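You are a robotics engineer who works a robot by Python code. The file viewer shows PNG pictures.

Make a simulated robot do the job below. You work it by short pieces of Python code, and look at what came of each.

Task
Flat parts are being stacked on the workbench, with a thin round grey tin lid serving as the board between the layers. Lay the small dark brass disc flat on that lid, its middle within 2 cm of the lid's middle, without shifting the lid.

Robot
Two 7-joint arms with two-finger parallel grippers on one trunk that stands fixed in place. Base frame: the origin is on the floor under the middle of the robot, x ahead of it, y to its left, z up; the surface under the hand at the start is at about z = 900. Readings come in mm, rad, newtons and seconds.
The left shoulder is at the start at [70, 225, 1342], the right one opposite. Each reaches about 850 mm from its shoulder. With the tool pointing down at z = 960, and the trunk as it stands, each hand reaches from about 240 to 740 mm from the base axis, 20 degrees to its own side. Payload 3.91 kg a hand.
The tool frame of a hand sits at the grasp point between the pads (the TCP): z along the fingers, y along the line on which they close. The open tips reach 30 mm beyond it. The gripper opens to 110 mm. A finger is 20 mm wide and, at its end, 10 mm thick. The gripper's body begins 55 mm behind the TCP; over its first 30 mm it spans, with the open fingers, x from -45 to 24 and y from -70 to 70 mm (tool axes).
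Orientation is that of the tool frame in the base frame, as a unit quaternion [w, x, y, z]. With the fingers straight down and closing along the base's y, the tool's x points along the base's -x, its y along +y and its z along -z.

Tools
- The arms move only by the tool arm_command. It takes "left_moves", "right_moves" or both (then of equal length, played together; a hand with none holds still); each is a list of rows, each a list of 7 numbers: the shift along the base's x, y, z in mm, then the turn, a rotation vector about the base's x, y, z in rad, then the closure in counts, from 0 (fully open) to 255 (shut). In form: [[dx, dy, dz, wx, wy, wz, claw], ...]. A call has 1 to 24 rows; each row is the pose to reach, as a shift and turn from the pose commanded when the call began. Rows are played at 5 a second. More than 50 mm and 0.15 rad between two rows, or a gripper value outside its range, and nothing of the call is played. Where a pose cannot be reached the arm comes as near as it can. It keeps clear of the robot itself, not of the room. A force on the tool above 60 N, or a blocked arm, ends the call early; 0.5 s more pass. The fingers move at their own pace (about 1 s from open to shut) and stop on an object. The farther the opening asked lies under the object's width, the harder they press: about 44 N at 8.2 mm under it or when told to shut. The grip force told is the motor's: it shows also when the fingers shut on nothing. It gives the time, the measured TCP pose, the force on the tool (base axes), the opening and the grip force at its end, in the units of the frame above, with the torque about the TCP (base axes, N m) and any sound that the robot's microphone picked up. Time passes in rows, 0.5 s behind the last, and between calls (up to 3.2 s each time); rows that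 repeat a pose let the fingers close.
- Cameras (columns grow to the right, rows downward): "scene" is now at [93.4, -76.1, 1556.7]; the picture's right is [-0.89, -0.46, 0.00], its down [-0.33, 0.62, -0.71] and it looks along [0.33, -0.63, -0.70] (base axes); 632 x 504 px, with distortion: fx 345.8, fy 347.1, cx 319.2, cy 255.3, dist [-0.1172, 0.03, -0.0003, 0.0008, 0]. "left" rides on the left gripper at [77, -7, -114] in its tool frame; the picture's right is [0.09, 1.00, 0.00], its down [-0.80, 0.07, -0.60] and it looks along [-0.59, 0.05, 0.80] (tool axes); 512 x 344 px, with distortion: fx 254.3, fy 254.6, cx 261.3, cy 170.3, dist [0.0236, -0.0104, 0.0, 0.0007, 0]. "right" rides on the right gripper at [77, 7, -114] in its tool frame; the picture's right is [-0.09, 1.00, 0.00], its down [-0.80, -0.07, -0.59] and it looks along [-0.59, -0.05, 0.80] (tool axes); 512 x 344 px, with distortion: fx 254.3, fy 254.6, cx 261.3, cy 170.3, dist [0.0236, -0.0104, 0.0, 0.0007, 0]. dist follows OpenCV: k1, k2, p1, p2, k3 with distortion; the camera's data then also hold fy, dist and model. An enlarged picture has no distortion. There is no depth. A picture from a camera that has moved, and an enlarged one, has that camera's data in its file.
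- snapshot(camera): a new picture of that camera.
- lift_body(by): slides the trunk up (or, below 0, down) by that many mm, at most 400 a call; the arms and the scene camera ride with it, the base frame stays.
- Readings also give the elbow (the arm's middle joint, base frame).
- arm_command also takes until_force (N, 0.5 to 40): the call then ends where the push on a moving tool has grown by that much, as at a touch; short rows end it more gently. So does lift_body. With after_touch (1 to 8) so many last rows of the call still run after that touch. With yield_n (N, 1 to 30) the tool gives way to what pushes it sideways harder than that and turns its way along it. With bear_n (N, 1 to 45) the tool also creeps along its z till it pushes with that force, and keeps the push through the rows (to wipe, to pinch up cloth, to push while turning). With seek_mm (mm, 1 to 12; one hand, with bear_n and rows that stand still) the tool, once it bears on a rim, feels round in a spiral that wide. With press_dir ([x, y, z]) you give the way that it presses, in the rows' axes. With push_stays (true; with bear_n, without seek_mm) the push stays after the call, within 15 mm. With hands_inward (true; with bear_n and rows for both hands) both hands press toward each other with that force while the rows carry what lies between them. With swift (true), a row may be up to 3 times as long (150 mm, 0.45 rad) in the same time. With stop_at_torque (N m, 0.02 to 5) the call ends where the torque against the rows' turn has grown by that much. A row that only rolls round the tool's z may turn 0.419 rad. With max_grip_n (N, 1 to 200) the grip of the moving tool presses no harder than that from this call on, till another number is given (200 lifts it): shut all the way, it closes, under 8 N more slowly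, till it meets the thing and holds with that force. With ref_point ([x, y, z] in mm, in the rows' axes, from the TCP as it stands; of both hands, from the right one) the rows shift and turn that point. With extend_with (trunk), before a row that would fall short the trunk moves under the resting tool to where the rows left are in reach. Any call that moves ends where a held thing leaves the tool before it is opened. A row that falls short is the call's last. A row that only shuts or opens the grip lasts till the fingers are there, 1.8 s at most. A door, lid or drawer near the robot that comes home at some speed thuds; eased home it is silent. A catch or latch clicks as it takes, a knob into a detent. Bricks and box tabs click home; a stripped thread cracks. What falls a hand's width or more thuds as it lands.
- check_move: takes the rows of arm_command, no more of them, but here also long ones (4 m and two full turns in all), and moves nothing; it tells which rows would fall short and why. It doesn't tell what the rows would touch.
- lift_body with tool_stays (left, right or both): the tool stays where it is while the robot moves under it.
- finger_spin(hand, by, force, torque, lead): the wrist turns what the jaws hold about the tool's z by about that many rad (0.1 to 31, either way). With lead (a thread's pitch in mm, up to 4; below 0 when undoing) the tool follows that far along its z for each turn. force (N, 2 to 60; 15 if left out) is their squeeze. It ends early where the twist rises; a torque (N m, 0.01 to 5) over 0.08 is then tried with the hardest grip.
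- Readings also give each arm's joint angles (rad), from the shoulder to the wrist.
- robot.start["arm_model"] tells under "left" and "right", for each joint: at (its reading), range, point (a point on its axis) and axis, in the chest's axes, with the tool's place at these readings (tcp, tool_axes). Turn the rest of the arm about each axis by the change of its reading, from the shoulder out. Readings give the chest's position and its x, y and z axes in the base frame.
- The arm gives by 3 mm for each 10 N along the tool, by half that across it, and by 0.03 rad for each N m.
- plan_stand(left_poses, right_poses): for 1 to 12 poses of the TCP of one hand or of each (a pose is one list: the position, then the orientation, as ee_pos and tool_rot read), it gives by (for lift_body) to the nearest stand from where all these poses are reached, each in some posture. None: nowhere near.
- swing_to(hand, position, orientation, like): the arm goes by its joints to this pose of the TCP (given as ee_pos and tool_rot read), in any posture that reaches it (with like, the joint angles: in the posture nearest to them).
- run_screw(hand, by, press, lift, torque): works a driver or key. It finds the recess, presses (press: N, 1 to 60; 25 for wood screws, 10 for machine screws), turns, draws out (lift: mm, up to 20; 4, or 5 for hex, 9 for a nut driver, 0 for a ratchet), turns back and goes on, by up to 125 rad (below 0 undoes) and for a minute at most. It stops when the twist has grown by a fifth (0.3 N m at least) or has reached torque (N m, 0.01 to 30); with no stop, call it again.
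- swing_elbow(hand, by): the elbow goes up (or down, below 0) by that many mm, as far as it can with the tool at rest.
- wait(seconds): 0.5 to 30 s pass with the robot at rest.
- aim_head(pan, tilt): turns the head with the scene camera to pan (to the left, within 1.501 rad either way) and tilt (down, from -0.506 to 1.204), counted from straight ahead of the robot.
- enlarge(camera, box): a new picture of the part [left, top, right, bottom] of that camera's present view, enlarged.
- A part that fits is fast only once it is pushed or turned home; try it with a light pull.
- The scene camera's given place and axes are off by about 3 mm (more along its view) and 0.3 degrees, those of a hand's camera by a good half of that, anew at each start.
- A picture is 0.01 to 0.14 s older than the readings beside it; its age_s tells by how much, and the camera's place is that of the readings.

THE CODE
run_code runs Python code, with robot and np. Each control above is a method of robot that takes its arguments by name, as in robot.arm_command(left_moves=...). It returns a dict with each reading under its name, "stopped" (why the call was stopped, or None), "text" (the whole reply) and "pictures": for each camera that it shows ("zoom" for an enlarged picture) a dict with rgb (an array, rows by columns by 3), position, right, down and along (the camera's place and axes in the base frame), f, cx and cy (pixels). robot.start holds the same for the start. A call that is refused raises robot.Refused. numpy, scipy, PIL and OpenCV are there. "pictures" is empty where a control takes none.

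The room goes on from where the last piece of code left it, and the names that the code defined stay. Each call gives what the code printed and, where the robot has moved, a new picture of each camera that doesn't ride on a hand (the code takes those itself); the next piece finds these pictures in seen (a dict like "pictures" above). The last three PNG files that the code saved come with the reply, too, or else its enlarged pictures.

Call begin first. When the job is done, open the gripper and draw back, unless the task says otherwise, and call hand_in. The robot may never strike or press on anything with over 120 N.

Request:
begin()

```text
The code runs in /workdir/runs/start0.
clock: 0.0
left_ee_pos: [507.1, -72.9, 1198.9]
left_tool_rot: [-0.001, 0.001, 1.0, 0.0]
left_contact_force: [-0.1, 0.4, 0.4]
left_torque: [0.01, 0.01, 0.0]
left_width: 110.1
left_grip_force: 0.1
left_joint angles: [2.412, -0.232, -2.388, 1.386, -0.623, 0.965, -2.958]
left_elbow: [271.1, 141.8, 1550.7]
right_ee_pos: [347.6, -411.8, 1134.1]
right_tool_rot: [-0.001, -0.001, 1.0, 0.001]
right_contact_force: [0.7, 0.4, 0.2]
right_torque: [-0.02, -0.03, 0.02]
right_width: 110.3
right_grip_force: 0.1
right_joint angles: [-0.019, 2.396, -0.3, 2.201, -0.812, 0.482, 2.272]
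right_elbow: [91.6, -434.0, 1559.1]
trunk travel left (down, up): [-837.0, 103.0]
chest position: [3.7, -1.8, 1342.5]
chest axes: [[1.0, 0.0, -0.0034], [0.0, 1.0, 0.0022], [0.0034, -0.0022, 1.0]]
head pan, tilt: [-1.089, 0.771]
at 0 s; pictures: scene
```

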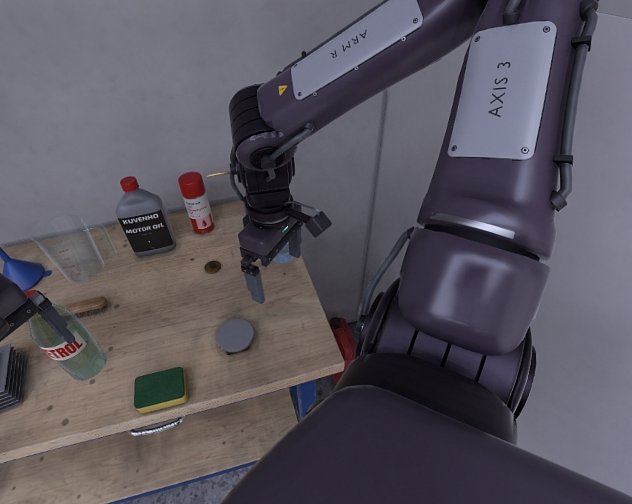

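```python
from PIL import Image
import cv2
print(robot.start.keys())
def save(p,name,scale=1):
    im=Image.fromarray(p['rgb'])
    if scale!=1: im=im.resize((int(im.width*scale),int(im.height*scale)),Image.LANCZOS)
    im.save(name)
def info(p): print({k:v for k,v in p.items() if k!='rgb'})
r=robot.snapshot(camera='right'); pr=r['pictures']['right']; save(pr,'r.png',2); info(pr)
r=robot.snapshot(camera='left'); pl=r['pictures']['left']; save(pl,'l.png',2); info(pl)
r=robot.enlarge(camera='scene',box=[170,220,330,380]); pz=r['pictures']['zoom']; save(pz,'z.png'); info(pz)
info(robot.start['pictures']['scene'])
```

```text
dict_keys(['stopped', 'text', 'clock', 'left_ee_pos', 'left_tool_rot', 'left_contact_force', 'left_torque', 'left_width', 'left_grip_force', 'left_joint angles', 'left_elbow', 'right_ee_pos', 'right_tool_rot', 'right_contact_force', 'right_torque', 'right_width', 'right_grip_force', 'right_joint angles', 'right_elbow', 'trunk travel left (down, up)', 'chest position', 'chest axes', 'head pan, tilt', 'pictures', 'arm_model'])
{'position': array([ 272. , -405.5, 1249.6]), 'right': array([8.720e-02, 9.962e-01, 9.000e-04]), 'down': array([ 0.8021, -0.0707,  0.593 ]), 'along': array([ 0.5907, -0.0509, -0.8053]), 'f': 254.3, 'cx': 261.3, 'cy': 170.3, 'fy': 254.6, 'dist': array([ 0.0236, -0.0104,  0.    ,  0.0007,  0.    ]), 'model': 'radial', 'age_s': 0.084}
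{'position': array([ 430.8,  -79.4, 1314.5]), 'right': array([-8.630e-02,  9.963e-01,  7.000e-04]), 'down': array([0.8019, 0.069 , 0.5935]), 'along': array([ 0.5912,  0.0518, -0.8048]), 'f': 254.3, 'cx': 261.3, 'cy': 170.3, 'fy': 254.6, 'dist': array([ 0.0236, -0.0104,  0.    ,  0.0007,  0.    ]), 'model': 'radial', 'age_s': 0.107}
{'position': array([  93.4,  -76.1, 1556.7]), 'right': array([-0.8858, -0.4641,  0.002 ]), 'down': array([-0.3257,  0.6186, -0.715 ]), 'along': array([ 0.3306, -0.634 , -0.6991]), 'f': 1056.4, 'cx': 536.1, 'cy': 109.9, 'age_s': 0.097}
{'position': array([  93.4,  -76.1, 1556.7]), 'right': array([-0.8858, -0.4641,  0.002 ]), 'down': array([-0.3257,  0.6186, -0.715 ]), 'along': array([ 0.3306, -0.634 , -0.6991]), 'f': 345.8, 'cx': 319.2, 'cy': 255.3, 'fy': 347.1, 'dist': array([-0.1172,  0.03  , -0.0003,  0.0008,  0.    ]), 'model': 'radial', 'age_s': 0.097}
at 0 s; pictures: r.png, l.png, z.png
```

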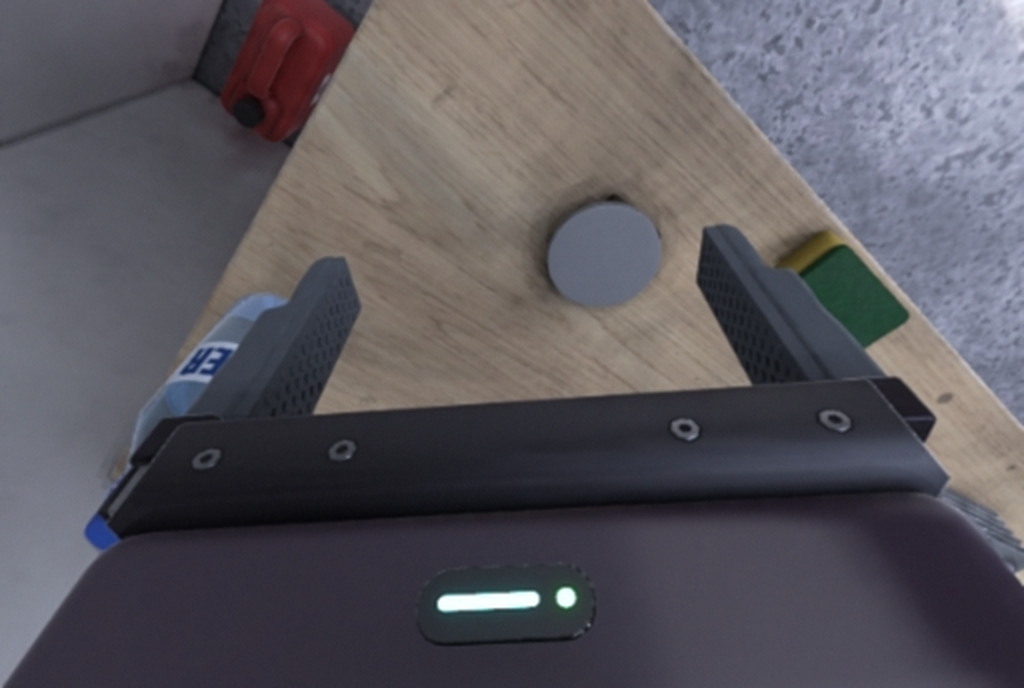

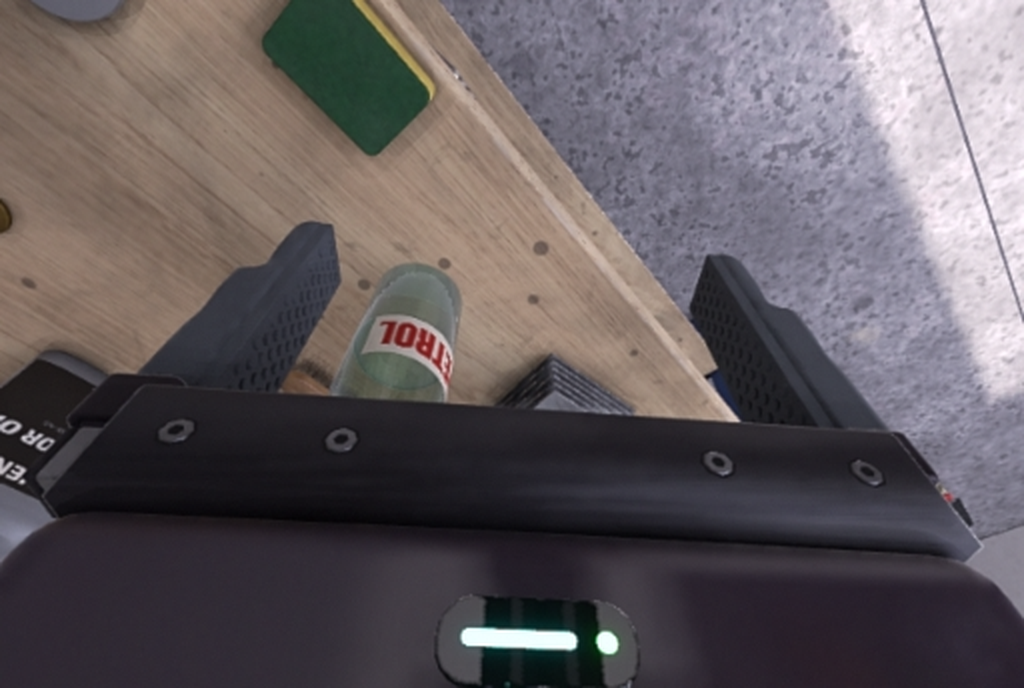

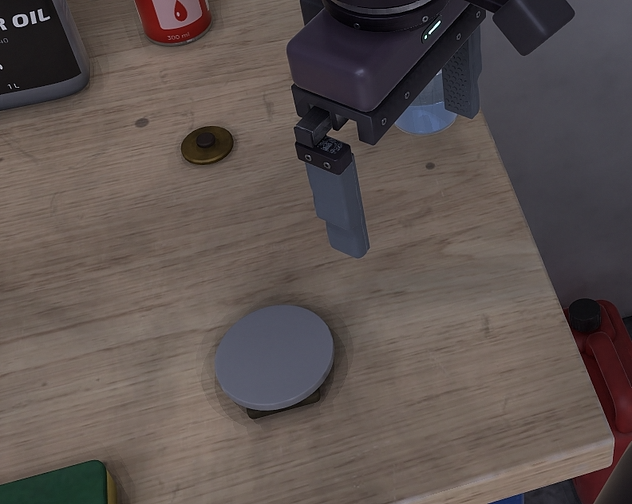

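```python
r=robot.enlarge(camera='scene',box=[192,250,234,284]); pz1=r['pictures']['zoom']; save(pz1,'z1.png'); info(pz1)
r=robot.enlarge(camera='scene',box=[200,308,272,366]); pz2=r['pictures']['zoom']; save(pz2,'z2.png'); info(pz2)
r=robot.enlarge(camera='right',box=[255,85,351,165]); pz3=r['pictures']['zoom']; save(pz3,'z3.png'); info(pz3)
```

```text
{'position': array([  93.4,  -76.1, 1556.7]), 'right': array([-0.8858, -0.4641,  0.002 ]), 'down': array([-0.3257,  0.6186, -0.715 ]), 'along': array([ 0.3306, -0.634 , -0.6991]), 'f': 4805.8, 'cx': 1812.3, 'cy': 86.7, 'age_s': 0.097}
{'position': array([  93.4,  -76.1, 1556.7]), 'right': array([-0.8858, -0.4641,  0.002 ]), 'down': array([-0.3257,  0.6186, -0.715 ]), 'along': array([ 0.3306, -0.634 , -0.6991]), 'f': 2884.9, 'cx': 1024.8, 'cy': -440.8, 'age_s': 0.097}
{'position': array([ 272. , -405.5, 1249.6]), 'right': array([8.720e-02, 9.962e-01, 9.000e-04]), 'down': array([ 0.8021, -0.0707,  0.593 ]), 'along': array([ 0.5907, -0.0509, -0.8053]), 'f': 1102.8, 'cx': 75.7, 'cy': 368.3, 'age_s': 0.084}
at 0 s; pictures: z1.png, z2.png, z3.png
```

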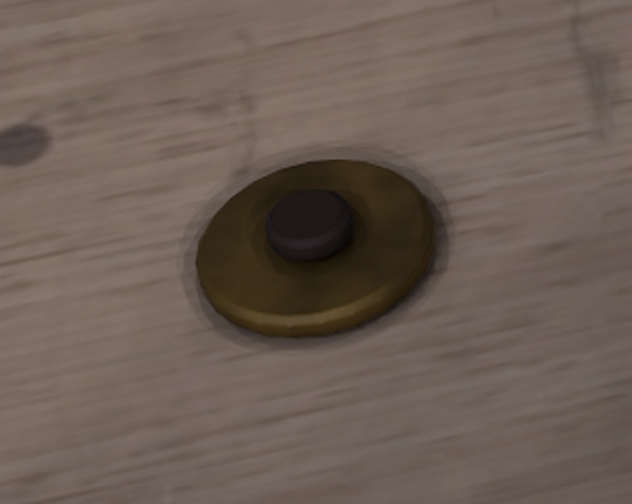

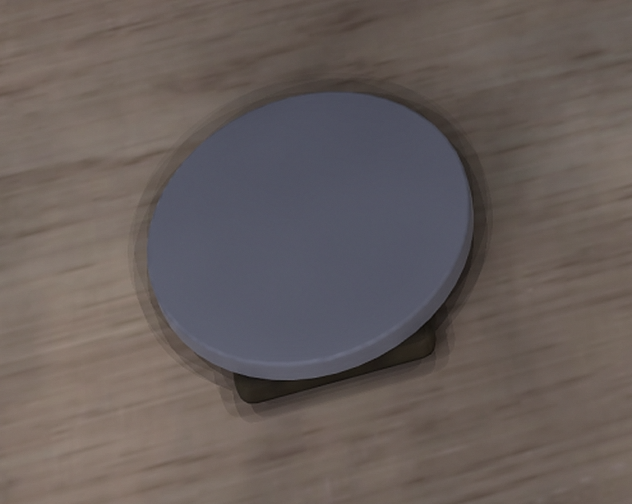

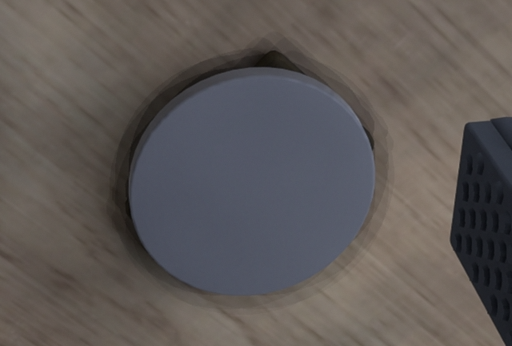

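```python
def ray(p,u,v):
    if 'dist' in p:
        K=np.array([[p['f'],0,p['cx']],[0,p['fy'],p['cy']],[0,0,1]])
        x,y=cv2.undistortPoints(np.array([[[u,v]]],float),K,np.array(p['dist']))[0,0]
    else:
        x=(u-p['cx'])/p['f']; y=(v-p['cy'])/p['f']
    d=p['along']+x*p['right']+y*p['down']
    return np.array(p['position'],float),d/np.linalg.norm(d)
def onz(p,u,v,z):
    o,d=ray(p,u,v); return o+d*(z-o[2])/d[2]
def tri(rs):
    A=np.zeros((3,3));b=np.zeros(3)
    for o,d in rs:
        M=np.eye(3)-np.outer(d,d);A+=M;b+=M@o
    X=np.linalg.solve(A,b)
    return X,[np.linalg.norm((X-o)-d*((X-o)@d)) for o,d in rs]
def proj(p,X):
    X=np.atleast_2d(X)-p['position']
    c=np.stack([X@p['right'],X@p['down'],X@p['along']],1)
    if 'dist' in p:
        K=np.array([[p['f'],0,p['cx']],[0,p['fy'],p['cy']],[0,0,1]])
        return cv2.projectPoints(c,np.zeros(3),np.zeros(3),K,np.array(p['dist']))[0][:,0]
    return np.stack([p['cx']+p['f']*c[:,0]/c[:,2],p['cy']+p['f']*c[:,1]/c[:,2]],1)
print('lid',tri([ray(pz2,309,228),ray(pz3,253,185)]))
print('corner',tri([ray(pz2,436,345),ray(pz3,273,52)]))
for z in (900,905,910,915): print(z,onz(pz1,315,240,z),onz(pz1,197,262,z),onz(pz1,434,225,z), onz(pz1,309,214,z))
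for z in (910,920,930): print(z,onz(pz3,130,195,z),onz(pz3,375,175,z))
ps=robot.start['pictures']['scene']
for n,(u,v) in dict(water=(284,256),spray=(203,228),oil=(155,248),petrol=(87,368),corner=(344,370)).items(): print(n,onz(ps,u,v,900))
```

```text
lid (array([ 451.85988071, -359.27159948,  904.12826719]), [np.float64(0.30671049902286807), np.float64(0.3067104990225896)])
corner (array([ 408.69426933, -351.62803013,  892.21338205]), [np.float64(1.1194624429373607), np.float64(1.1194624429373043)])
900 [ 635.27138721 -502.97932465  900.        ] [ 651.11981177 -488.15375574  900.        ] [ 617.91585098 -516.56974676  900.        ] [ 640.80685518 -507.80421496  900.        ]
905 [ 631.14567237 -499.72913945  905.        ] [ 646.87342977 -485.01644985  905.        ] [ 613.92227819 -513.21608643  905.        ] [ 636.63899425 -504.51729388  905.        ]
910 [ 627.01995753 -496.47895425  910.        ] [ 642.62704777 -481.87914396  910.        ] [ 609.92870539 -509.86242611  910.        ] [ 632.47113331 -501.2303728   910.        ]
915 [ 622.89424269 -493.22876904  915.        ] [ 638.38066577 -478.74183806  915.        ] [ 605.9351326  -506.50876579  915.        ] [ 628.30327238 -497.94345171  915.        ]
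910 [ 449.25608183 -401.99931614  910.        ] [ 449.00088415 -318.87705087  910.        ]
920 [ 444.03652701 -402.1023987   920.        ] [ 443.78884399 -321.42778553  920.        ]
930 [ 438.81697218 -402.20548126  930.        ] [ 438.57680382 -323.9785202   930.        ]
water [ 487.22444415 -624.73621158  900.        ]
spray [ 766.37754818 -612.55753439  900.        ]
oil [ 832.03415994 -479.64481496  900.        ]
petrol [ 684.13876387 -135.80806175  900.        ]
corner [ 203.39090424 -398.31478589  900.        ]
at 0 s; pictures: none, as the robot has not moved
```

```python
from scipy.spatial.transform import Rotation as Rot
def q2R(q): return Rot.from_quat([q[1],q[2],q[3],q[0]])
def R2q(R):
    q=R.as_quat(); return [q[3],q[0],q[1],q[2]]
print(robot.check_move(right_moves=[[170,-20,0,0,0,0,0],[288,-91,-100,0,0,0,0],[288,-91,-215,0,0,0,0]])['text'])
print(robot.plan_stand(right_poses=[[640,-507,925,0,0,1,0],[640,-507,1020,0,0,1,0],[452,-359,935,0,0,1,0],[452,-359,1020,0,0,1,0]])['text'])
rows=[[170*i/8,-20*i/8,0,0,0,0,0] for i in range(1,9)]
r=robot.arm_command(right_moves=rows); print(r['text'])
r=robot.snapshot(camera='right'); pr2=r['pictures']['right']; save(pr2,'r.png',2); info(pr2)
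```

```text
right hand would fall short: row 2, 3 (row 2: joint 1, 2 at its end (1 is at the shoulder); short by 55.0 mm and 0.0 rad; the last pose is in reach with the trunk moved by -50.0 mm; with extend_with the robot looks for a place from which the rows are in reach)
by: None
clock: 2.1
left_ee_pos: [507.5, -73.1, 1198.9]
left_tool_rot: [-0.001, 0.001, 1.0, 0.001]
left_contact_force: [-0.4, -0.4, 0.7]
left_torque: [0.01, 0.01, 0.0]
left_width: 110.1
left_grip_force: 0.1
left_joint angles: [2.419, -0.23, -2.384, 1.391, -0.625, 0.967, -2.957]
left_elbow: [272.0, 142.5, 1548.4]
right_ee_pos: [519.5, -431.9, 1133.2]
right_tool_rot: [-0.002, -0.001, 1.0, 0.001]
right_contact_force: [-0.9, -0.8, 0.2]
right_torque: [0.01, -0.01, 0.01]
right_width: 110.3
right_grip_force: 0.1
right_joint angles: [-0.702, 2.395, 0.29, 1.506, -1.004, 0.63, 2.114]
right_elbow: [226.3, -424.8, 1498.6]
right joints allow a turn about the tool's z of: [1.047, -5.236]
trunk travel left (down, up): [-837.0, 103.0]
chest position: [6.4, -2.0, 1341.1]
chest axes: [[1.0, 0.0, -0.0051], [0.0, 1.0, 0.0023], [0.0051, -0.0023, 1.0]]
head pan, tilt: [-1.087, 0.771]
{'position': array([ 442.9, -425.4, 1248. ]), 'right': array([ 8.740e-02,  9.962e-01, -4.000e-04]), 'down': array([ 0.8041, -0.0702,  0.5904]), 'along': array([ 0.5881, -0.052 , -0.8071]), 'f': 254.3, 'cx': 261.3, 'cy': 170.3, 'fy': 254.6, 'dist': array([ 0.0236, -0.0104,  0.    ,  0.0007,  0.    ]), 'model': 'radial', 'age_s': 0.083}
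at 2 s; pictures: scene, r.png
```

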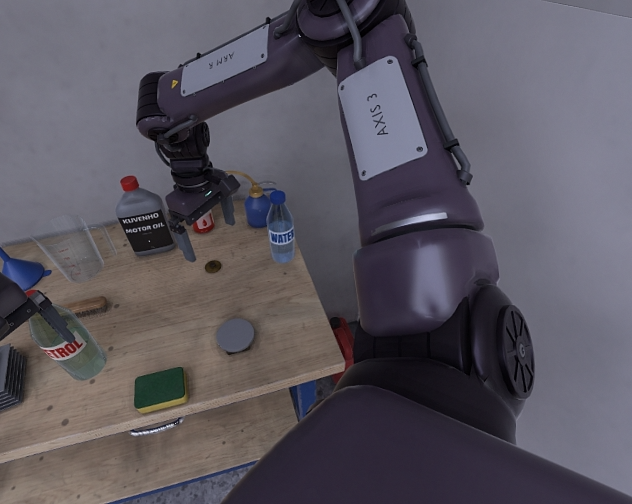

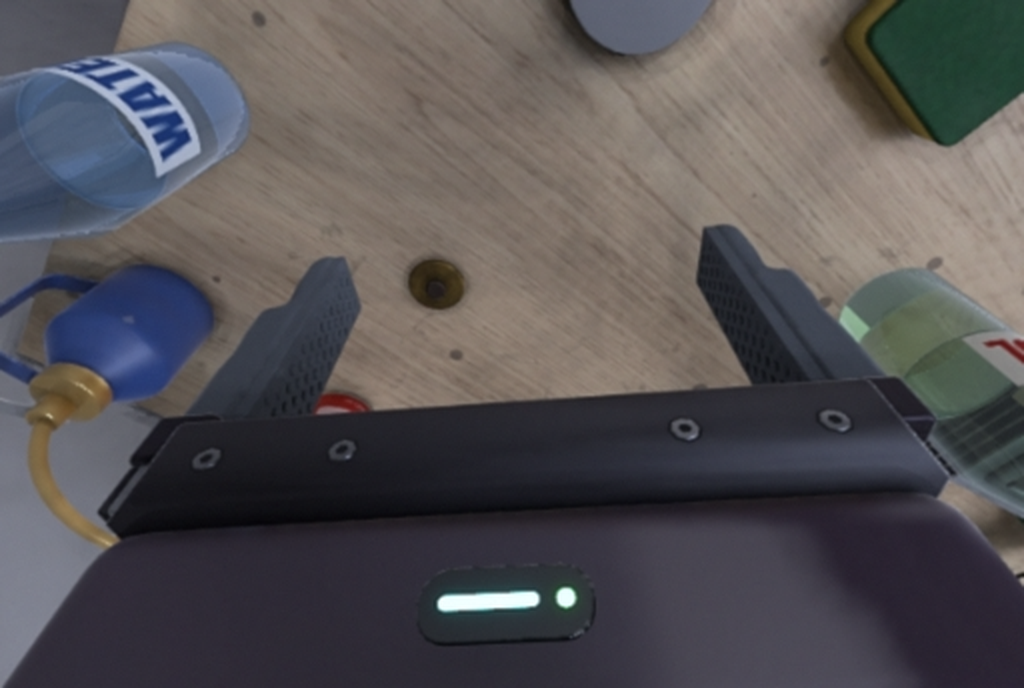

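```python
r=robot.enlarge(camera='right',box=[188,122,248,162]); pz4=r['pictures']['zoom']; save(pz4,'z4.png',1.5); info(pz4)
r=robot.enlarge(camera='scene',box=[192,250,234,284]); pz5=r['pictures']['zoom']; save(pz5,'z5.png'); info(pz5)
r=robot.enlarge(camera='scene',box=[160,150,330,290]); pz6=r['pictures']['zoom']; save(pz6,'z6.png',1.5); info(pz6)
print(robot.plan_stand(right_poses=[[640,-507,925,0,0,1,0]])['text'])
print(robot.plan_stand(right_poses=[[640,-507,925,0,0,1,0],[640,-507,980,0,0,1,0]])['text'])
print(robot.plan_stand(right_poses=[[452,-359,935,0,0,1,0],[452,-359,1020,0,0,1,0]])['text'])
print(robot.start['arm_model']['right'])
```

```text
{'position': array([ 442.9, -425.4, 1248. ]), 'right': array([ 8.740e-02,  9.962e-01, -4.000e-04]), 'down': array([ 0.8041, -0.0702,  0.5904]), 'along': array([ 0.5881, -0.052 , -0.8071]), 'f': 2171.8, 'cx': 625.2, 'cy': 413.8, 'age_s': 0.083}
{'position': array([  96. ,  -76.2, 1555.7]), 'right': array([-0.8858, -0.4641,  0.0035]), 'down': array([-0.3269,  0.6186, -0.7144]), 'along': array([ 0.3294, -0.634 , -0.6997]), 'f': 4805.8, 'cx': 1812.3, 'cy': 86.7, 'age_s': 0.096}
{'position': array([  96. ,  -76.2, 1555.7]), 'right': array([-0.8858, -0.4641,  0.0035]), 'down': array([-0.3269,  0.6186, -0.7144]), 'along': array([ 0.3294, -0.634 , -0.6997]), 'f': 1208.3, 'cx': 585.4, 'cy': 380.0, 'age_s': 0.096}
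by: None
by: None
by: 0.0
{'at': [-0.01885, 2.39616, -0.30037, 2.20016, -0.81088, 0.48171, 2.27259], 'range': [[-1.15192, 2.96706], [-0.40143, 2.56563], [-2.56563, 2.56563], [0.03491, 2.51327], [-1.46608, 1.46608], [-2.00713, 2.00713], [-3.00197, 3.00197]], 'point': [[65.4, -152.0, 0.8], [65.4, -222.0, 0.9], [66.4, -282.9, 67.2], [87.9, -429.4, 217.5], [316.7, -379.6, 53.8], [339.4, -406.3, -12.4], [339.7, -406.5, -67.4]], 'axis': [[0.0, -1.0, 0.0022], [-0.9999, 0.0, 0.0154], [0.0113, -0.6767, 0.7362], [0.3059, 0.7033, 0.6417], [0.5696, -0.6753, 0.4686], [0.7638, 0.6455, 0.0019], [0.0053, -0.0034, -1.0]], 'slides': [False, False, False, False, False, False, False], 'tcp': [340.5, -407.0, -202.4], 'tool_axes': [[-1.0, 0.0002, -0.0053], [0.0002, 1.0, -0.0034], [0.0053, -0.0034, -1.0]]}
at 2 s; pictures: scene, z4.png, z5.png, z6.png
```

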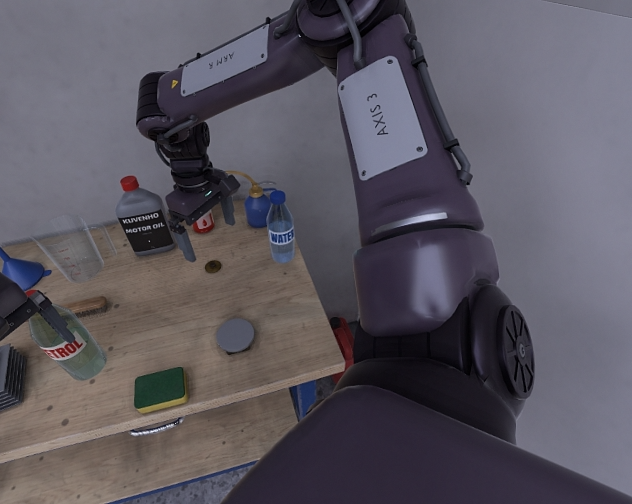

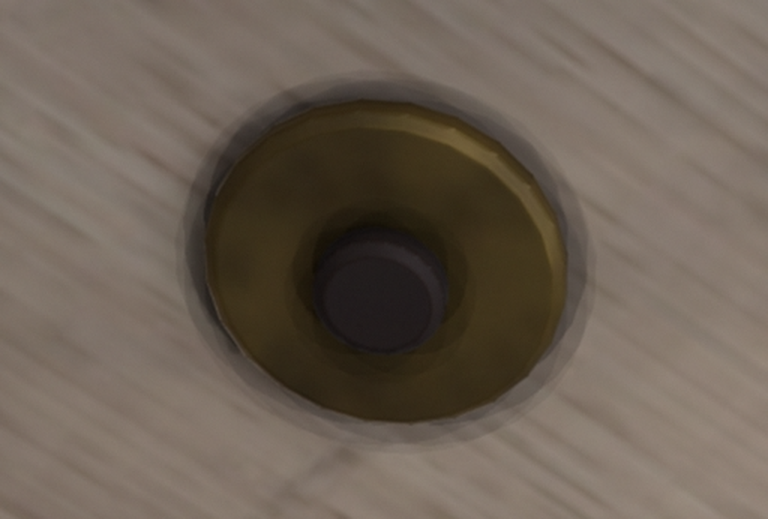

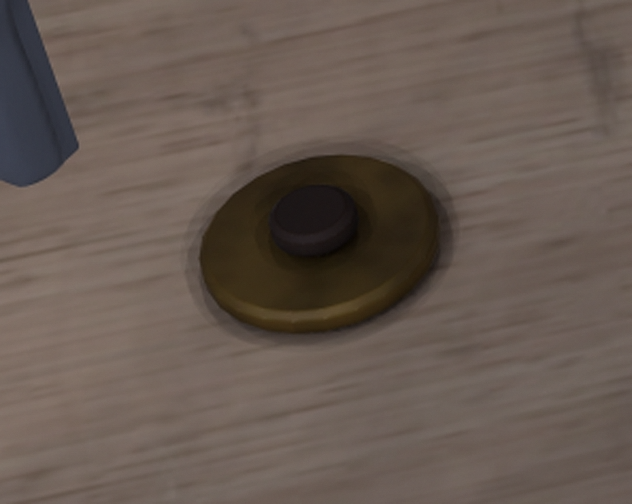

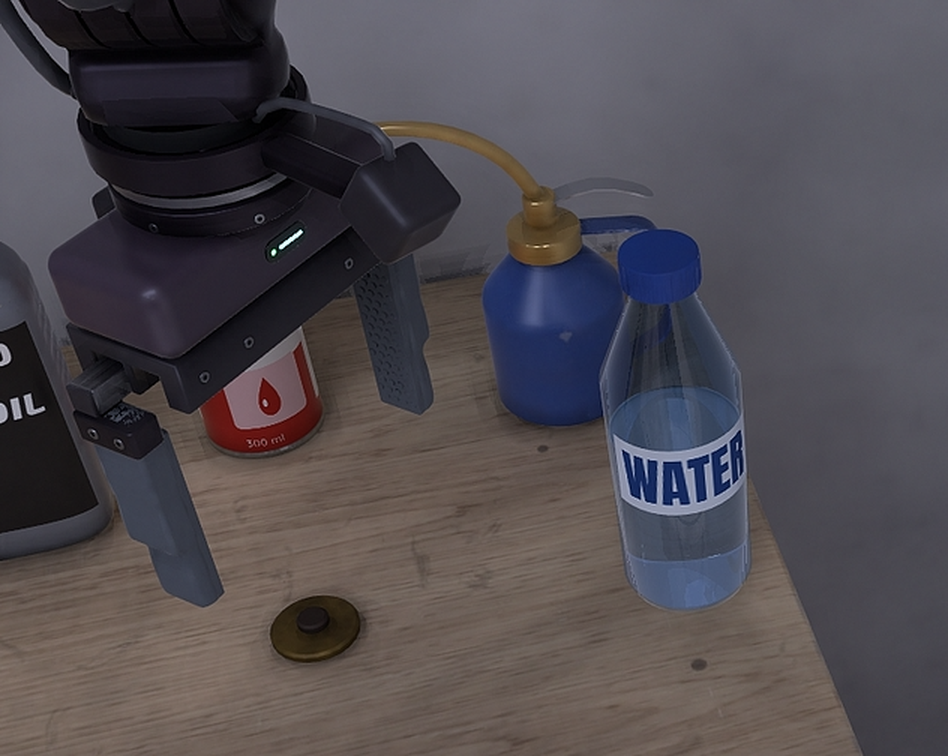

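```python
print('knobtop',tri([ray(pz4,378/1.5,302/1.5),ray(pz5,313,208)]))
print('disc',tri([ray(pz4,386/1.5,270/1.5),ray(pz5,319,236)]))
# table spots
print('spot',tri([ray(pr2,456/2,354/2),ray(pz5,0,0)]) if 0 else tri([ray(pr2,456/2,354/2),ray(pz1,20,144)]))
print('spot2',tri([ray(pr2,258/2,19/2),ray(pz6,699/1.5,664/1.5)]))
for z in (890,895,900):
    a=onz(pz4,206/1.5,250/1.5,z);b=onz(pz4,567/1.5,275/1.5,z);print(z,a,b,np.linalg.norm(a-b))
    a=onz(pz4,315/1.5,290/1.5,z+5);b=onz(pz4,447/1.5,297/1.5,z+5);print(np.linalg.norm(a-b))
R0=q2R([0,0,1,0])
for yaw in (-90,-60,-35,0,30,60,90):
  for tilt in (0,):
    R=Rot.from_rotvec([0,0,np.radians(yaw)])*R0
    print(yaw,tilt,robot.plan_stand(right_poses=[[640,-507,922]+R2q(R)])['text'])
```

```text
knobtop (array([ 647.78005991, -514.40486168,  890.92145621]), [np.float64(0.7425481866796025), np.float64(0.7425481866796392)])
disc (array([ 647.91677769, -514.28337782,  883.13470235]), [np.float64(1.0547112274138513), np.float64(1.0547112274138615)])
spot (array([ 724.32008415, -511.92740619,  875.99576871]), [np.float64(0.3850687950237416), np.float64(0.3850687950236158)])
spot2 (array([ 456.55466659, -581.64076059,  889.65735505]), [np.float64(2.822136733804111), np.float64(2.8221367338044314)])
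890 [ 638.22765732 -535.06764956  890.        ] [ 645.76210809 -490.41360343  890.        ] 45.28522699802669
16.440916228611687
895 [ 635.49961741 -533.53597848  895.        ] [ 642.92883842 -489.50559221  895.        ] 44.65275176062403
16.208042061067573
900 [ 632.7715775  -532.00430739  900.        ] [ 640.09556875 -488.59758099  900.        ] 44.02027652322139
15.97516789352355
-90 0 by: None
-60 0 by: None
-35 0 by: None
0 0 by: None
30 0 by: None
60 0 by: None
90 0 by: None
at 2 s; pictures: scene
```

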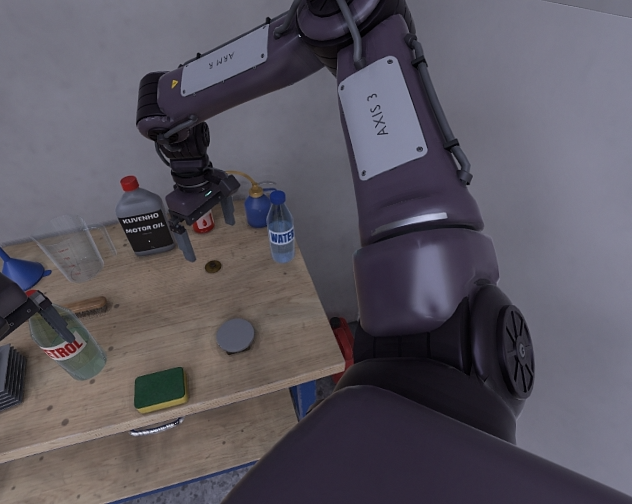

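```python
def ori(yaw,tilt):
    # tool leans so that fingers point outward (along yaw direction)
    return Rot.from_rotvec([0,0,np.radians(yaw)])*Rot.from_rotvec([0,-np.radians(tilt),0])*R0
print(ori(-27,10).as_matrix().round(2))
for tilt in (3,5,8,10,15,20):
    q=R2q(ori(-27,tilt))
    print(tilt,robot.plan_stand(right_poses=[[645,-512,920]+q,[645,-512,980]+q,[452,-359,935]+q])['text'])
for d in (10,20,30,40):
    q=R2q(ori(-27,0))
    print(d,robot.plan_stand(right_poses=[[645-d*.89,-512+d*.45,920]+q])['text'])
```

```text
[[-0.88  0.45  0.15]
 [ 0.45  0.89 -0.08]
 [-0.17  0.   -0.98]]
3 by: None
5 by: -200.0
8 by: -200.0
10 by: -200.0
15 by: -200.0
20 by: -200.0
10 by: None
20 by: -200.0
30 by: -200.0
40 by: -200.0
at 2 s; pictures: scene
```

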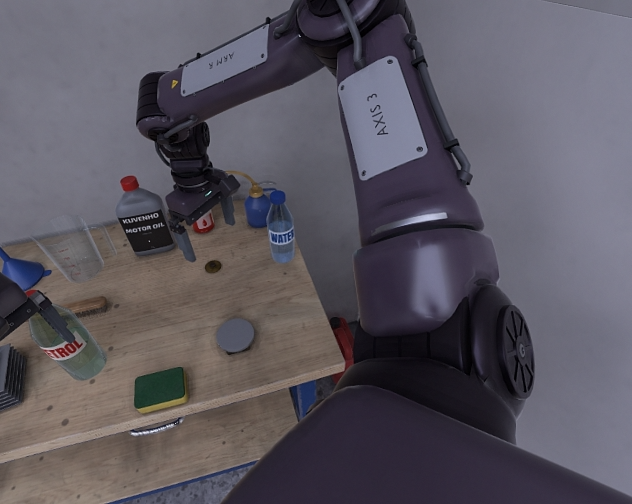

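```python
r=robot.lift_body(by=-130); print(r['text'])
r=robot.snapshot(camera='right'); pr3=r['pictures']['right']; save(pr3,'r.png',2); info(pr3)
```

```text
clock: 4.2
left_ee_pos: [507.3, -71.2, 1069.1]
left_tool_rot: [-0.001, 0.001, 1.0, 0.001]
left_contact_force: [-0.3, -0.3, -0.4]
left_torque: [0.01, -0.02, -0.01]
left_width: 110.1
left_grip_force: 0.0
left_joint angles: [2.416, -0.232, -2.389, 1.389, -0.616, 0.969, -2.953]
left_elbow: [275.4, 143.2, 1419.3]
right_ee_pos: [518.1, -433.4, 1006.1]
right_tool_rot: [-0.002, 0.001, 1.0, 0.001]
right_contact_force: [0.0, 0.1, 0.1]
right_torque: [0.0, 0.02, 0.02]
right_width: 110.3
right_grip_force: 0.1
right_joint angles: [-0.71, 2.388, 0.302, 1.499, -1.014, 0.623, 2.105]
right_elbow: [230.0, -426.1, 1370.2]
trunk travel left (down, up): [-707.0, 233.0]
chest position: [4.8, -2.2, 1212.4]
chest axes: [[1.0, 0.0, -0.004], [0.0, 1.0, 0.0021], [0.004, -0.0021, 1.0]]
head pan, tilt: [-1.089, 0.771]
{'position': array([ 441.3, -425.4, 1119.4]), 'right': array([8.860e-02, 9.961e-01, 9.000e-04]), 'down': array([ 0.8013, -0.0719,  0.594 ]), 'along': array([ 0.5917, -0.0518, -0.8044]), 'f': 254.3, 'cx': 261.3, 'cy': 170.3, 'fy': 254.6, 'dist': array([ 0.0236, -0.0104,  0.    ,  0.0007,  0.    ]), 'model': 'radial', 'age_s': 0.099}
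at 4 s; pictures: scene, r.png
```

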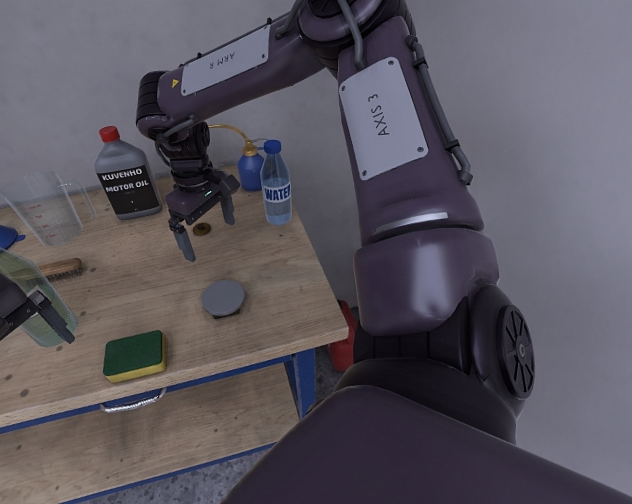

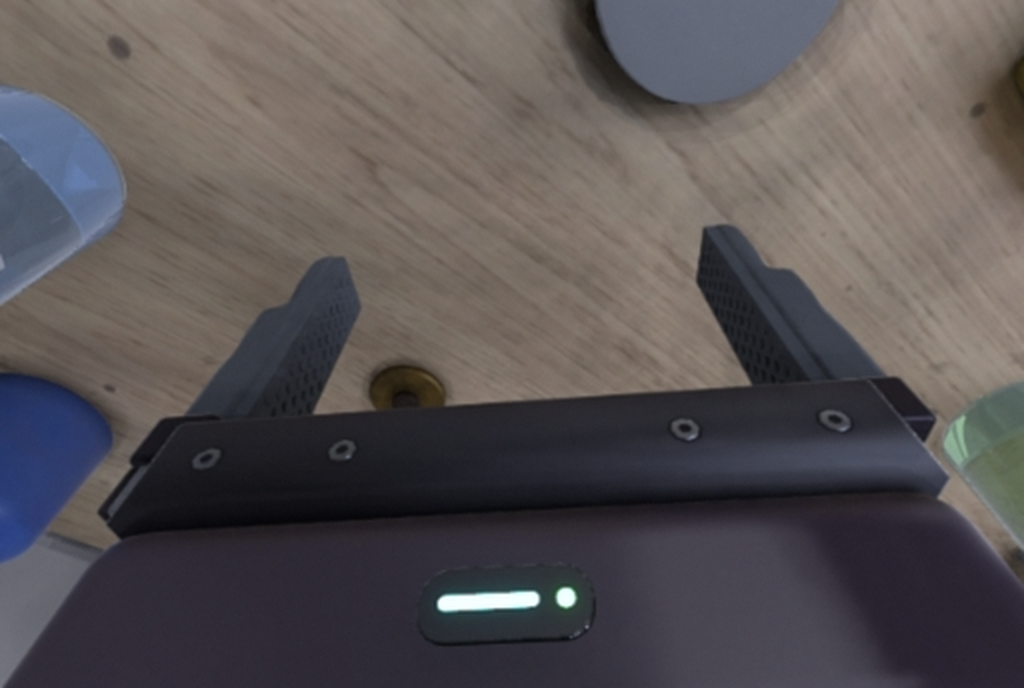

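```python
cur=r
def rel(cur,pos,R,g=0):
    d=np.array(pos)-np.array(cur['right_ee_pos']); w=(R*q2R(cur['right_tool_rot']).inv()).as_rotvec()
    return list(d)+list(w)+[g]
for tilt in (0,4,8):
  for z in (990,960,915):
    print(tilt,z,robot.check_move(right_moves=[rel(cur,[643,-511,z],ori(-27,tilt))])['text'])
print('spot2',tri([ray(pr2,258/2,19/2),ray(pr3,119/2,47/2)]))
print('spot3',tri([ray(pr2,825/2,61/2),ray(pr3,978/2,110/2)]))
r=robot.enlarge(camera='scene',box=[188,268,260,326]); pz7=r['pictures']['zoom']; save(pz7,'z7.png',1.5); info(pz7)
r=robot.enlarge(camera='scene',box=[181,212,223,246]); pz8=r['pictures']['zoom']; save(pz8,'z8.png'); info(pz8)
```

```text
Traceback (most recent call last):
  File "code9", line 8, in <module>
    print(tilt,z,robot.check_move(right_moves=[rel(cur,[643,-511,z],ori(-27,tilt))])['text'])
                                               ~~~^^^^^^^^^^^^^^^^^^^^^^^^^^^^^^^^
  File "code9", line 4, in rel
    d=np.array(pos)-np.array(cur['right_ee_pos']); w=(R*q2R(cur['right_tool_rot']).inv()).as_rotvec()
                             ~~~^^^^^^^^^^^^^^^^
KeyError: 'right_ee_pos'
at 4 s; pictures: none, as the robot has not moved
```

```python
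cur=robot.wait(seconds=0.5)
for tilt in (0,4,8):
  for z in (990,960,915):
    print(tilt,z,robot.check_move(right_moves=[rel(cur,[643,-511,z],ori(-27,tilt))])['text'])
print('spot2',tri([ray(pr2,258/2,19/2),ray(pr3,119/2,47/2)]))
print('spot3',tri([ray(pr2,825/2,61/2),ray(pr3,978/2,110/2)]))
r=robot.enlarge(camera='scene',box=[188,268,260,326]); pz7=r['pictures']['zoom']; save(pz7,'z7.png',1.5); info(pz7)
r=robot.enlarge(camera='scene',box=[181,212,223,246]); pz8=r['pictures']['zoom']; save(pz8,'z8.png'); info(pz8)
```

```text
0 990 right hand would fall short: row 1 (row 1: joint 1, 2 at its end (1 is at the shoulder); short by 50.0 mm and 0.157 rad; another posture of the arm reaches the last pose; with extend_with the robot looks for a place from which the rows are in reach)
0 960 right hand would fall short: row 1 (row 1: joint 1, 2 at its end (1 is at the shoulder); short by 50.0 mm and 0.157 rad; another posture of the arm reaches the last pose; with extend_with the robot looks for a place from which the rows are in reach)
0 915 right hand would fall short: row 1 (row 1: joint 1, 2 at its end (1 is at the shoulder); short by 61.0 mm and 0.175 rad; another posture of the arm reaches the last pose; with extend_with the robot looks for a place from which the rows are in reach)
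4 990 right hand would fall short: row 1 (row 1: joint 1, 2 at its end (1 is at the shoulder); short by 34.0 mm and 0.105 rad; another posture of the arm reaches the last pose; with extend_with the robot looks for a place from which the rows are in reach)
4 960 right hand would fall short: row 1 (row 1: joint 1, 2 at its end (1 is at the shoulder); short by 36.0 mm and 0.105 rad; another posture of the arm reaches the last pose; with extend_with the robot looks for a place from which the rows are in reach)
4 915 right hand would fall short: row 1 (row 1: joint 1, 2 at its end (1 is at the shoulder); short by 48.0 mm and 0.14 rad; another posture of the arm reaches the last pose; with extend_with the robot looks for a place from which the rows are in reach)
8 990 right hand would fall short: row 1 (row 1: joint 1, 2 at its end (1 is at the shoulder); short by 14.0 mm and 0.035 rad; another posture of the arm reaches the last pose; with extend_with the robot looks for a place from which the rows are in reach)
8 960 right hand would fall short: row 1 (row 1: joint 1, 2 at its end (1 is at the shoulder); short by 18.0 mm and 0.052 rad; another posture of the arm reaches the last pose; with extend_with the robot looks for a place from which the rows are in reach)
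8 915 right hand would fall short: row 1 (row 1: joint 1, 2 at its end (1 is at the shoulder); short by 34.0 mm and 0.087 rad; another posture of the arm reaches the last pose; with extend_with the robot looks for a place from which the rows are in reach)
spot2 (array([ 454.79395613, -583.94244226,  890.6119957 ]), [np.float64(0.37728263482564134), np.float64(0.37728263482556557)])
spot3 (array([ 505.44543829, -249.14264106,  900.02828362]), [np.float64(0.0916994728291937), np.float64(0.09169947282896695)])
{'position': array([  94.2,  -75.9, 1426.9]), 'right': array([-0.8858, -0.4641,  0.0027]), 'down': array([-0.3263,  0.6186, -0.7147]), 'along': array([ 0.33  , -0.634 , -0.6994]), 'f': 2922.4, 'cx': 1134.2, 'cy': -105.8, 'age_s': 0.089}
{'position': array([  94.2,  -75.9, 1426.9]), 'right': array([-0.8858, -0.4641,  0.0027]), 'down': array([-0.3263,  0.6186, -0.7147]), 'along': array([ 0.33  , -0.634 , -0.6994]), 'f': 4805.8, 'cx': 1971.9, 'cy': 623.0, 'age_s': 0.089}
at 5 s; pictures: scene, z7.png, z8.png
```

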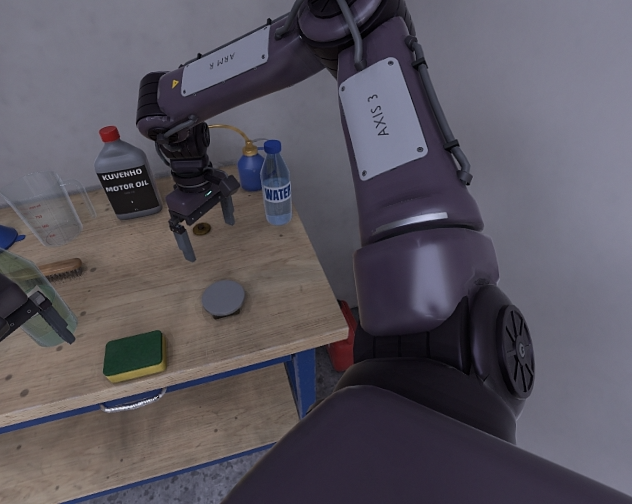

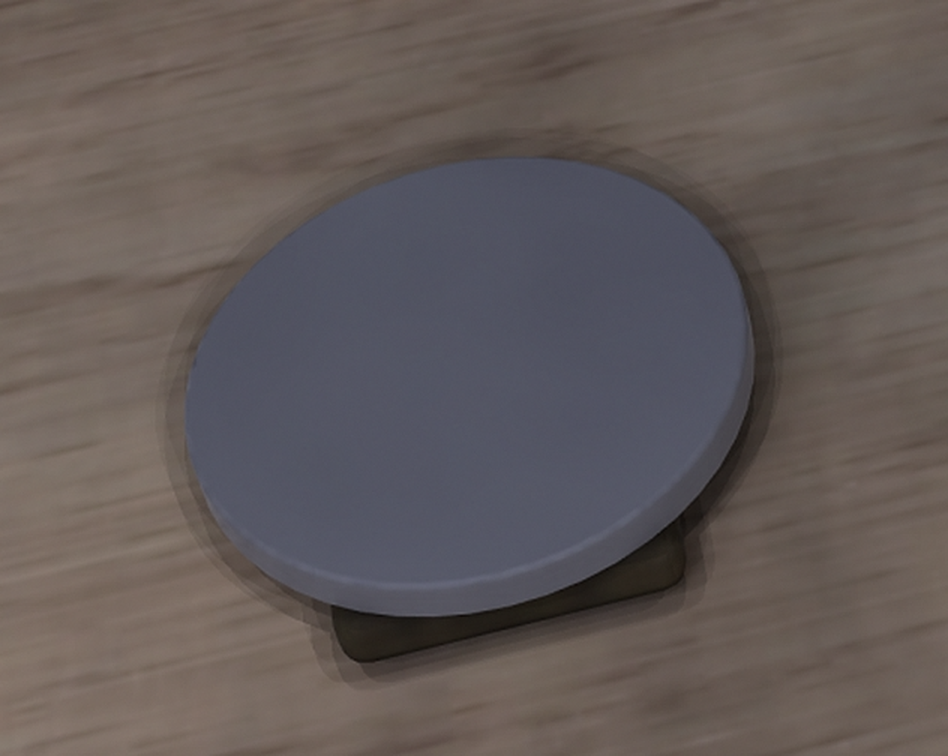

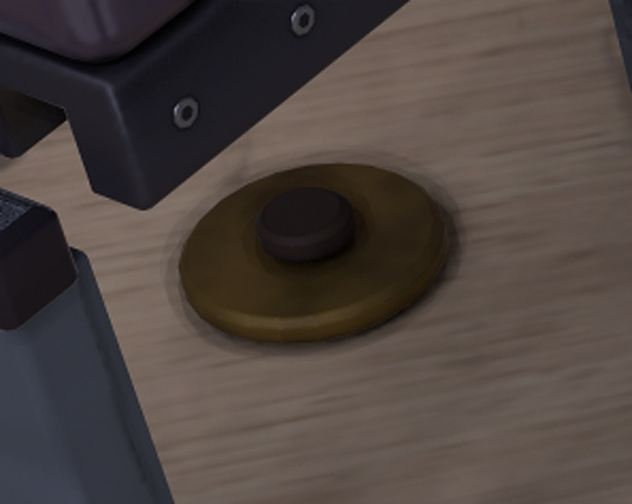

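```python
from scipy.optimize import least_squares
M=robot.start['arm_model']['right']
at=np.array(M['at']);P=np.array(M['point']);A=np.array(M['axis']);A/=np.linalg.norm(A,axis=1)[:,None];rng=np.array(M['range'])
def fk(q,cur):
    R=np.eye(3);t=np.zeros(3);pts=[]
    for i in range(7):
        pts.append(R@P[i]+t)
        Ri=Rot.from_rotvec(A[i]*(q[i]-at[i])).as_matrix()
        t=t+R@(P[i]-Ri@P[i]);R=R@Ri
    C=np.array(cur['chest axes']).T;c=np.array(cur['chest position'])
    return C@(R@np.array(M['tcp'])+t)+c, C@R@np.array(M['tool_axes']).T, np.array(pts)@C.T+c
print(fk(cur['right_joint angles'],cur)[0],cur['right_ee_pos'])
def ik(pos,R,q0,cur,w=0.0):
    Rm=R.as_matrix()
    def f(q):
        p,Rr,_=fk(q,cur)
        return np.r_[p-pos,200*Rot.from_matrix(Rr@Rm.T).as_rotvec(),w*(q-q0)]
    s=least_squares(f,np.clip(q0,rng[:,0]+.031,rng[:,1]-.031),bounds=(rng[:,0]+.03,rng[:,1]-.03),max_nfev=60)
    return s.x,np.linalg.norm(s.fun[:6])
rs=np.random.RandomState(0)
for tilt in (0,6):
  print('tilt',tilt)
  sol=[]
  for k in range(25):
    q,e=ik(np.array([643,-511,922]),ori(-27,tilt),rs.uniform(rng[:,0],rng[:,1]),cur)
    if e<1: sol.append(q)
  for q in sorted(sol,key=lambda q:q[0]): print(q.round(2),fk(q,cur)[2][3].round(0))
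```

```text
[ 514.6492833  -429.53962512 1007.86113963] [519.5, -432.0, 1004.5]
tilt 0
[ 1.08  0.42  0.22  0.53 -0.03 -1.65  0.03] [ 320. -350. 1102.]
[ 1.09  0.41  0.2   0.52  0.06 -1.65 -0.05] [ 322. -348. 1102.]
[ 1.09  0.41  0.19  0.52  0.13 -1.65 -0.1 ] [ 323. -347. 1103.]
[ 1.13  0.46  0.23  0.44 -0.39 -1.62  0.35] [ 320. -362. 1115.]
[ 1.15  0.48  0.21  0.39 -0.48 -1.6   0.43] [ 320. -366. 1123.]
[ 1.16  0.39  0.15  0.41  0.45 -1.61 -0.39] [ 333. -340. 1120.]
[ 1.32  0.52  0.06  0.13 -0.64 -1.46  0.59] [ 326. -376. 1167.]
[ 1.35  0.53  0.03  0.08 -0.64 -1.43  0.58] [ 328. -376. 1174.]
[ 1.35  0.38  0.16  0.1   0.64 -1.44 -0.57] [ 346. -339. 1172.]
tilt 6
[ 0.96  0.41  0.3   0.72 -0.32 -1.64  0.29] [ 304. -350. 1071.]
[ 1.    0.36  0.19  0.68  0.49 -1.62 -0.41] [ 316. -333. 1078.]
[ 1.02  0.46  0.29  0.61 -0.65 -1.59  0.58] [ 307. -363. 1088.]
[ 1.11  0.52  0.19  0.46 -0.87 -1.5   0.8 ] [ 311. -377. 1115.]
[ 1.13  0.53  0.16  0.42 -0.91 -1.47  0.84] [ 312. -379. 1121.]
[ 1.17  0.55  0.09  0.36 -0.96 -1.42  0.89] [ 314. -382. 1132.]
[ 1.38  0.56 -0.23  0.07 -1.02 -1.17  0.98] [ 326. -381. 1183.]
[ 1.38  0.56 -0.24  0.07 -1.02 -1.17  0.98] [ 326. -381. 1183.]
[ 1.39  0.35  0.39  0.08  1.02 -1.18 -0.96] [ 349. -334. 1181.]
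at 5 s; pictures: none, as the robot has not moved
```

```python
cur=robot.lift_body(by=225); print(cur['stopped'],cur['right_ee_pos'],cur['left_ee_pos'],cur['chest position'])
L=[[-40*i/8,200*i/8,0,0,0,0,0] for i in range(1,9)]
Rr=[[-40*i/8,90*i/8,30*i/8,0,0,0,0] for i in range(1,9)]
print(robot.check_move(left_moves=L,right_moves=Rr)['text'])
cur=robot.arm_command(left_moves=L,right_moves=Rr); print(cur['text'])
q0=np.array(cur['right_joint angles'])
for pos in ([480,-340,1230],[550,-350,1230],[600,-350,1230],[600,-350,1260]):
  for yaw in (-27,0):
    q,e=ik(np.array(pos),ori(yaw,0),np.array([0.6,0.4,0.1,1.2,0,-1.8,0]),cur,w=1.0)
    path=[fk(q0+(q-q0)*s,cur) for s in np.linspace(0,1,11)]
    print(pos,yaw,q.round(2),round(e,1)); 
    print(np.array([p[0] for p in path]).round(0).T)
```

```text
None [519.0, -432.3, 1229.0] [507.9, -73.5, 1294.2] [6.3, -3.2, 1434.8]
left hand would fall short: row 6, 7, 8 (row 6: joint 3, 7 at its end (1 is at the shoulder); short by 16.0 mm and 0.0 rad; another posture of the arm reaches the last pose; with extend_with the robot looks for a place from which the rows are in reach)
clock: 10.5
left_ee_pos: [475.2, 64.0, 1293.9]
left_tool_rot: [-0.001, 0.001, 1.0, 0.001]
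left_contact_force: [0.1, 0.5, 0.0]
left_torque: [0.03, 0.04, 0.0]
left_width: 110.1
left_grip_force: 0.1
left_joint angles: [2.618, 0.059, -2.548, 1.822, -0.501, 0.831, -3.021]
left_elbow: [234.1, 230.1, 1689.4]
left hand out of reach, approached as far as the arm can: row 6 (row 6: joint 3, 7 at its end (1 is at the shoulder); short by 17.0 mm and 0.0 rad)
right_ee_pos: [486.7, -361.5, 1253.2]
right_tool_rot: [-0.002, 0.001, 1.0, 0.001]
right_contact_force: [0.3, 0.4, 0.9]
right_torque: [0.03, -0.01, 0.0]
right_width: 110.3
right_grip_force: 0.0
right_joint angles: [-0.59, 2.361, 0.4, 1.752, -1.094, 0.557, 2.285]
right_elbow: [203.8, -431.9, 1608.1]
left joints allow a turn about the tool's z of: [0.0, -6.283]
right joints allow a turn about the tool's z of: [0.698, -5.411]
trunk travel left (down, up): [-932.0, 8.0]
chest position: [5.5, -2.6, 1437.3]
chest axes: [[1.0, 0.0, -0.0038], [0.0, 1.0, 0.0014], [0.0038, -0.0014, 1.0]]
head pan, tilt: [-1.089, 0.771]
[480, -340, 1230] -27 [ 0.24  0.07  0.27  2.04 -0.   -1.98  0.2 ] 73.4
[[ 483.  520.  552.  574.  583.  578.  563.  543.  524.  507.  491.]
 [-359. -392. -423. -454. -486. -513. -529. -524. -491. -429. -343.]
 [1256. 1260. 1273. 1289. 1302. 1305. 1293. 1266. 1233. 1204. 1195.]]
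[480, -340, 1230] 0 [ 0.24  0.07  0.27  2.04 -0.   -1.98 -0.27] 73.4
[[ 483.  520.  552.  574.  583.  578.  563.  543.  524.  507.  491.]
 [-359. -392. -423. -454. -486. -513. -529. -524. -491. -429. -343.]
 [1256. 1260. 1273. 1289. 1302. 1305. 1293. 1266. 1233. 1204. 1195.]]
[550, -350, 1230] -27 [ 0.51  0.13  0.22  1.68 -0.   -1.98  0.22] 57.0
[[ 483.  532.  569.  590.  594.  586.  574.  565.  563.  566.  567.]
 [-359. -404. -453. -505. -554. -593. -611. -597. -548. -464. -355.]
 [1256. 1278. 1307. 1334. 1348. 1343. 1317. 1276. 1233. 1204. 1203.]]
[550, -350, 1230] 0 [ 0.51  0.13  0.22  1.68 -0.   -1.98 -0.26] 57.0
[[ 483.  532.  569.  590.  594.  586.  574.  565.  563.  566.  567.]
 [-359. -404. -453. -505. -554. -593. -611. -597. -548. -464. -355.]
 [1256. 1278. 1307. 1334. 1348. 1343. 1317. 1276. 1233. 1204. 1203.]]
[600, -350, 1230] -27 [ 0.73  0.16  0.17  1.38 -0.   -1.98  0.24] 38.0
[[ 483.  540.  579.  595.  593.  581.  571.  573.  587.  606.  618.]
 [-359. -415. -480. -549. -613. -659. -675. -651. -585. -482. -354.]
 [1256. 1293. 1334. 1368. 1380. 1364. 1323. 1270. 1224. 1201. 1213.]]
[600, -350, 1230] 0 [ 0.73  0.16  0.17  1.38 -0.   -1.98 -0.23] 38.0
[[ 483.  540.  579.  595.  593.  581.  571.  573.  587.  606.  618.]
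 [-359. -415. -480. -549. -613. -659. -675. -651. -585. -482. -354.]
 [1256. 1293. 1334. 1368. 1380. 1364. 1323. 1270. 1224. 1201. 1213.]]
[600, -350, 1260] -27 [ 0.76  0.16  0.17  1.4  -0.   -1.98  0.24] 51.5
[[ 483.  540.  579.  596.  594.  583.  575.  578.  593.  613.  624.]
 [-359. -415. -478. -546. -609. -654. -670. -647. -583. -482. -356.]
 [1256. 1294. 1337. 1372. 1387. 1374. 1337. 1287. 1244. 1224. 1237.]]
[600, -350, 1260] 0 [ 0.76  0.16  0.17  1.4  -0.   -1.98 -0.23] 51.5
[[ 483.  540.  579.  596.  594.  583.  575.  578.  593.  613.  624.]
 [-359. -415. -478. -546. -609. -654. -670. -647. -583. -482. -356.]
 [1256. 1294. 1337. 1372. 1387. 1374. 1337. 1287. 1244. 1224. 1237.]]
at 10 s; pictures: scene
```

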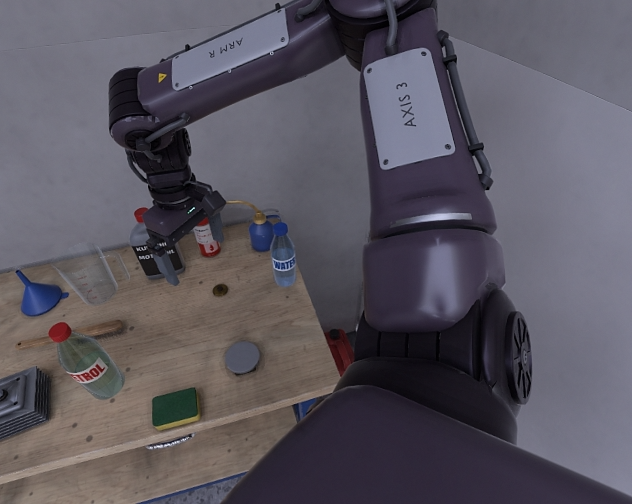

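```python
qe=np.array([0.27,0.10,0.22,2.05,0,-1.88,0.2])
p,Rm,pts=fk(qe,cur);print(p,Rm.round(2),pts.round(0))
path=[fk(q0+(qe-q0)*s,cur) for s in np.linspace(0,1,11)]
print(np.array([x[0] for x in path]).round(0).T)
print(np.array([x[2][3] for x in path]).round(0).T)
try:
    cur=robot.swing_to(hand='right',position=[float(x) for x in p],orientation=[float(x) for x in R2q(Rot.from_matrix(Rm))],like=[float(x) for x in qe]); print(cur['text'])
except robot.Refused as e: print('refused',e)
```

```text
[ 516.80225956 -341.27320002 1219.5838045 ] [[-0.81  0.41  0.42]
 [ 0.39  0.91 -0.14]
 [-0.44  0.05 -0.9 ]] [[  71. -155. 1438.]
 [  71. -225. 1438.]
 [  95. -234. 1351.]
 [ 169. -259. 1156.]
 [ 384. -305. 1338.]
 [ 437. -315. 1390.]
 [ 460. -323. 1341.]]
[[ 483.  518.  550.  572.  584.  583.  573.  559.  544.  530.  517.]
 [-359. -391. -420. -448. -476. -499. -512. -507. -478. -421. -341.]
 [1256. 1260. 1271. 1287. 1300. 1306. 1299. 1279. 1252. 1228. 1220.]]
[[ 208.  168.  131.  102.   83.   75.   78.   93.  115.  142.  169.]
 [-430. -474. -505. -522. -523. -510. -481. -439. -387. -325. -259.]
 [1609. 1575. 1527. 1470. 1406. 1342. 1281. 1228. 1188. 1163. 1156.]]
refused it found no way there; nothing moved
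at 10 s; pictures: scene
```

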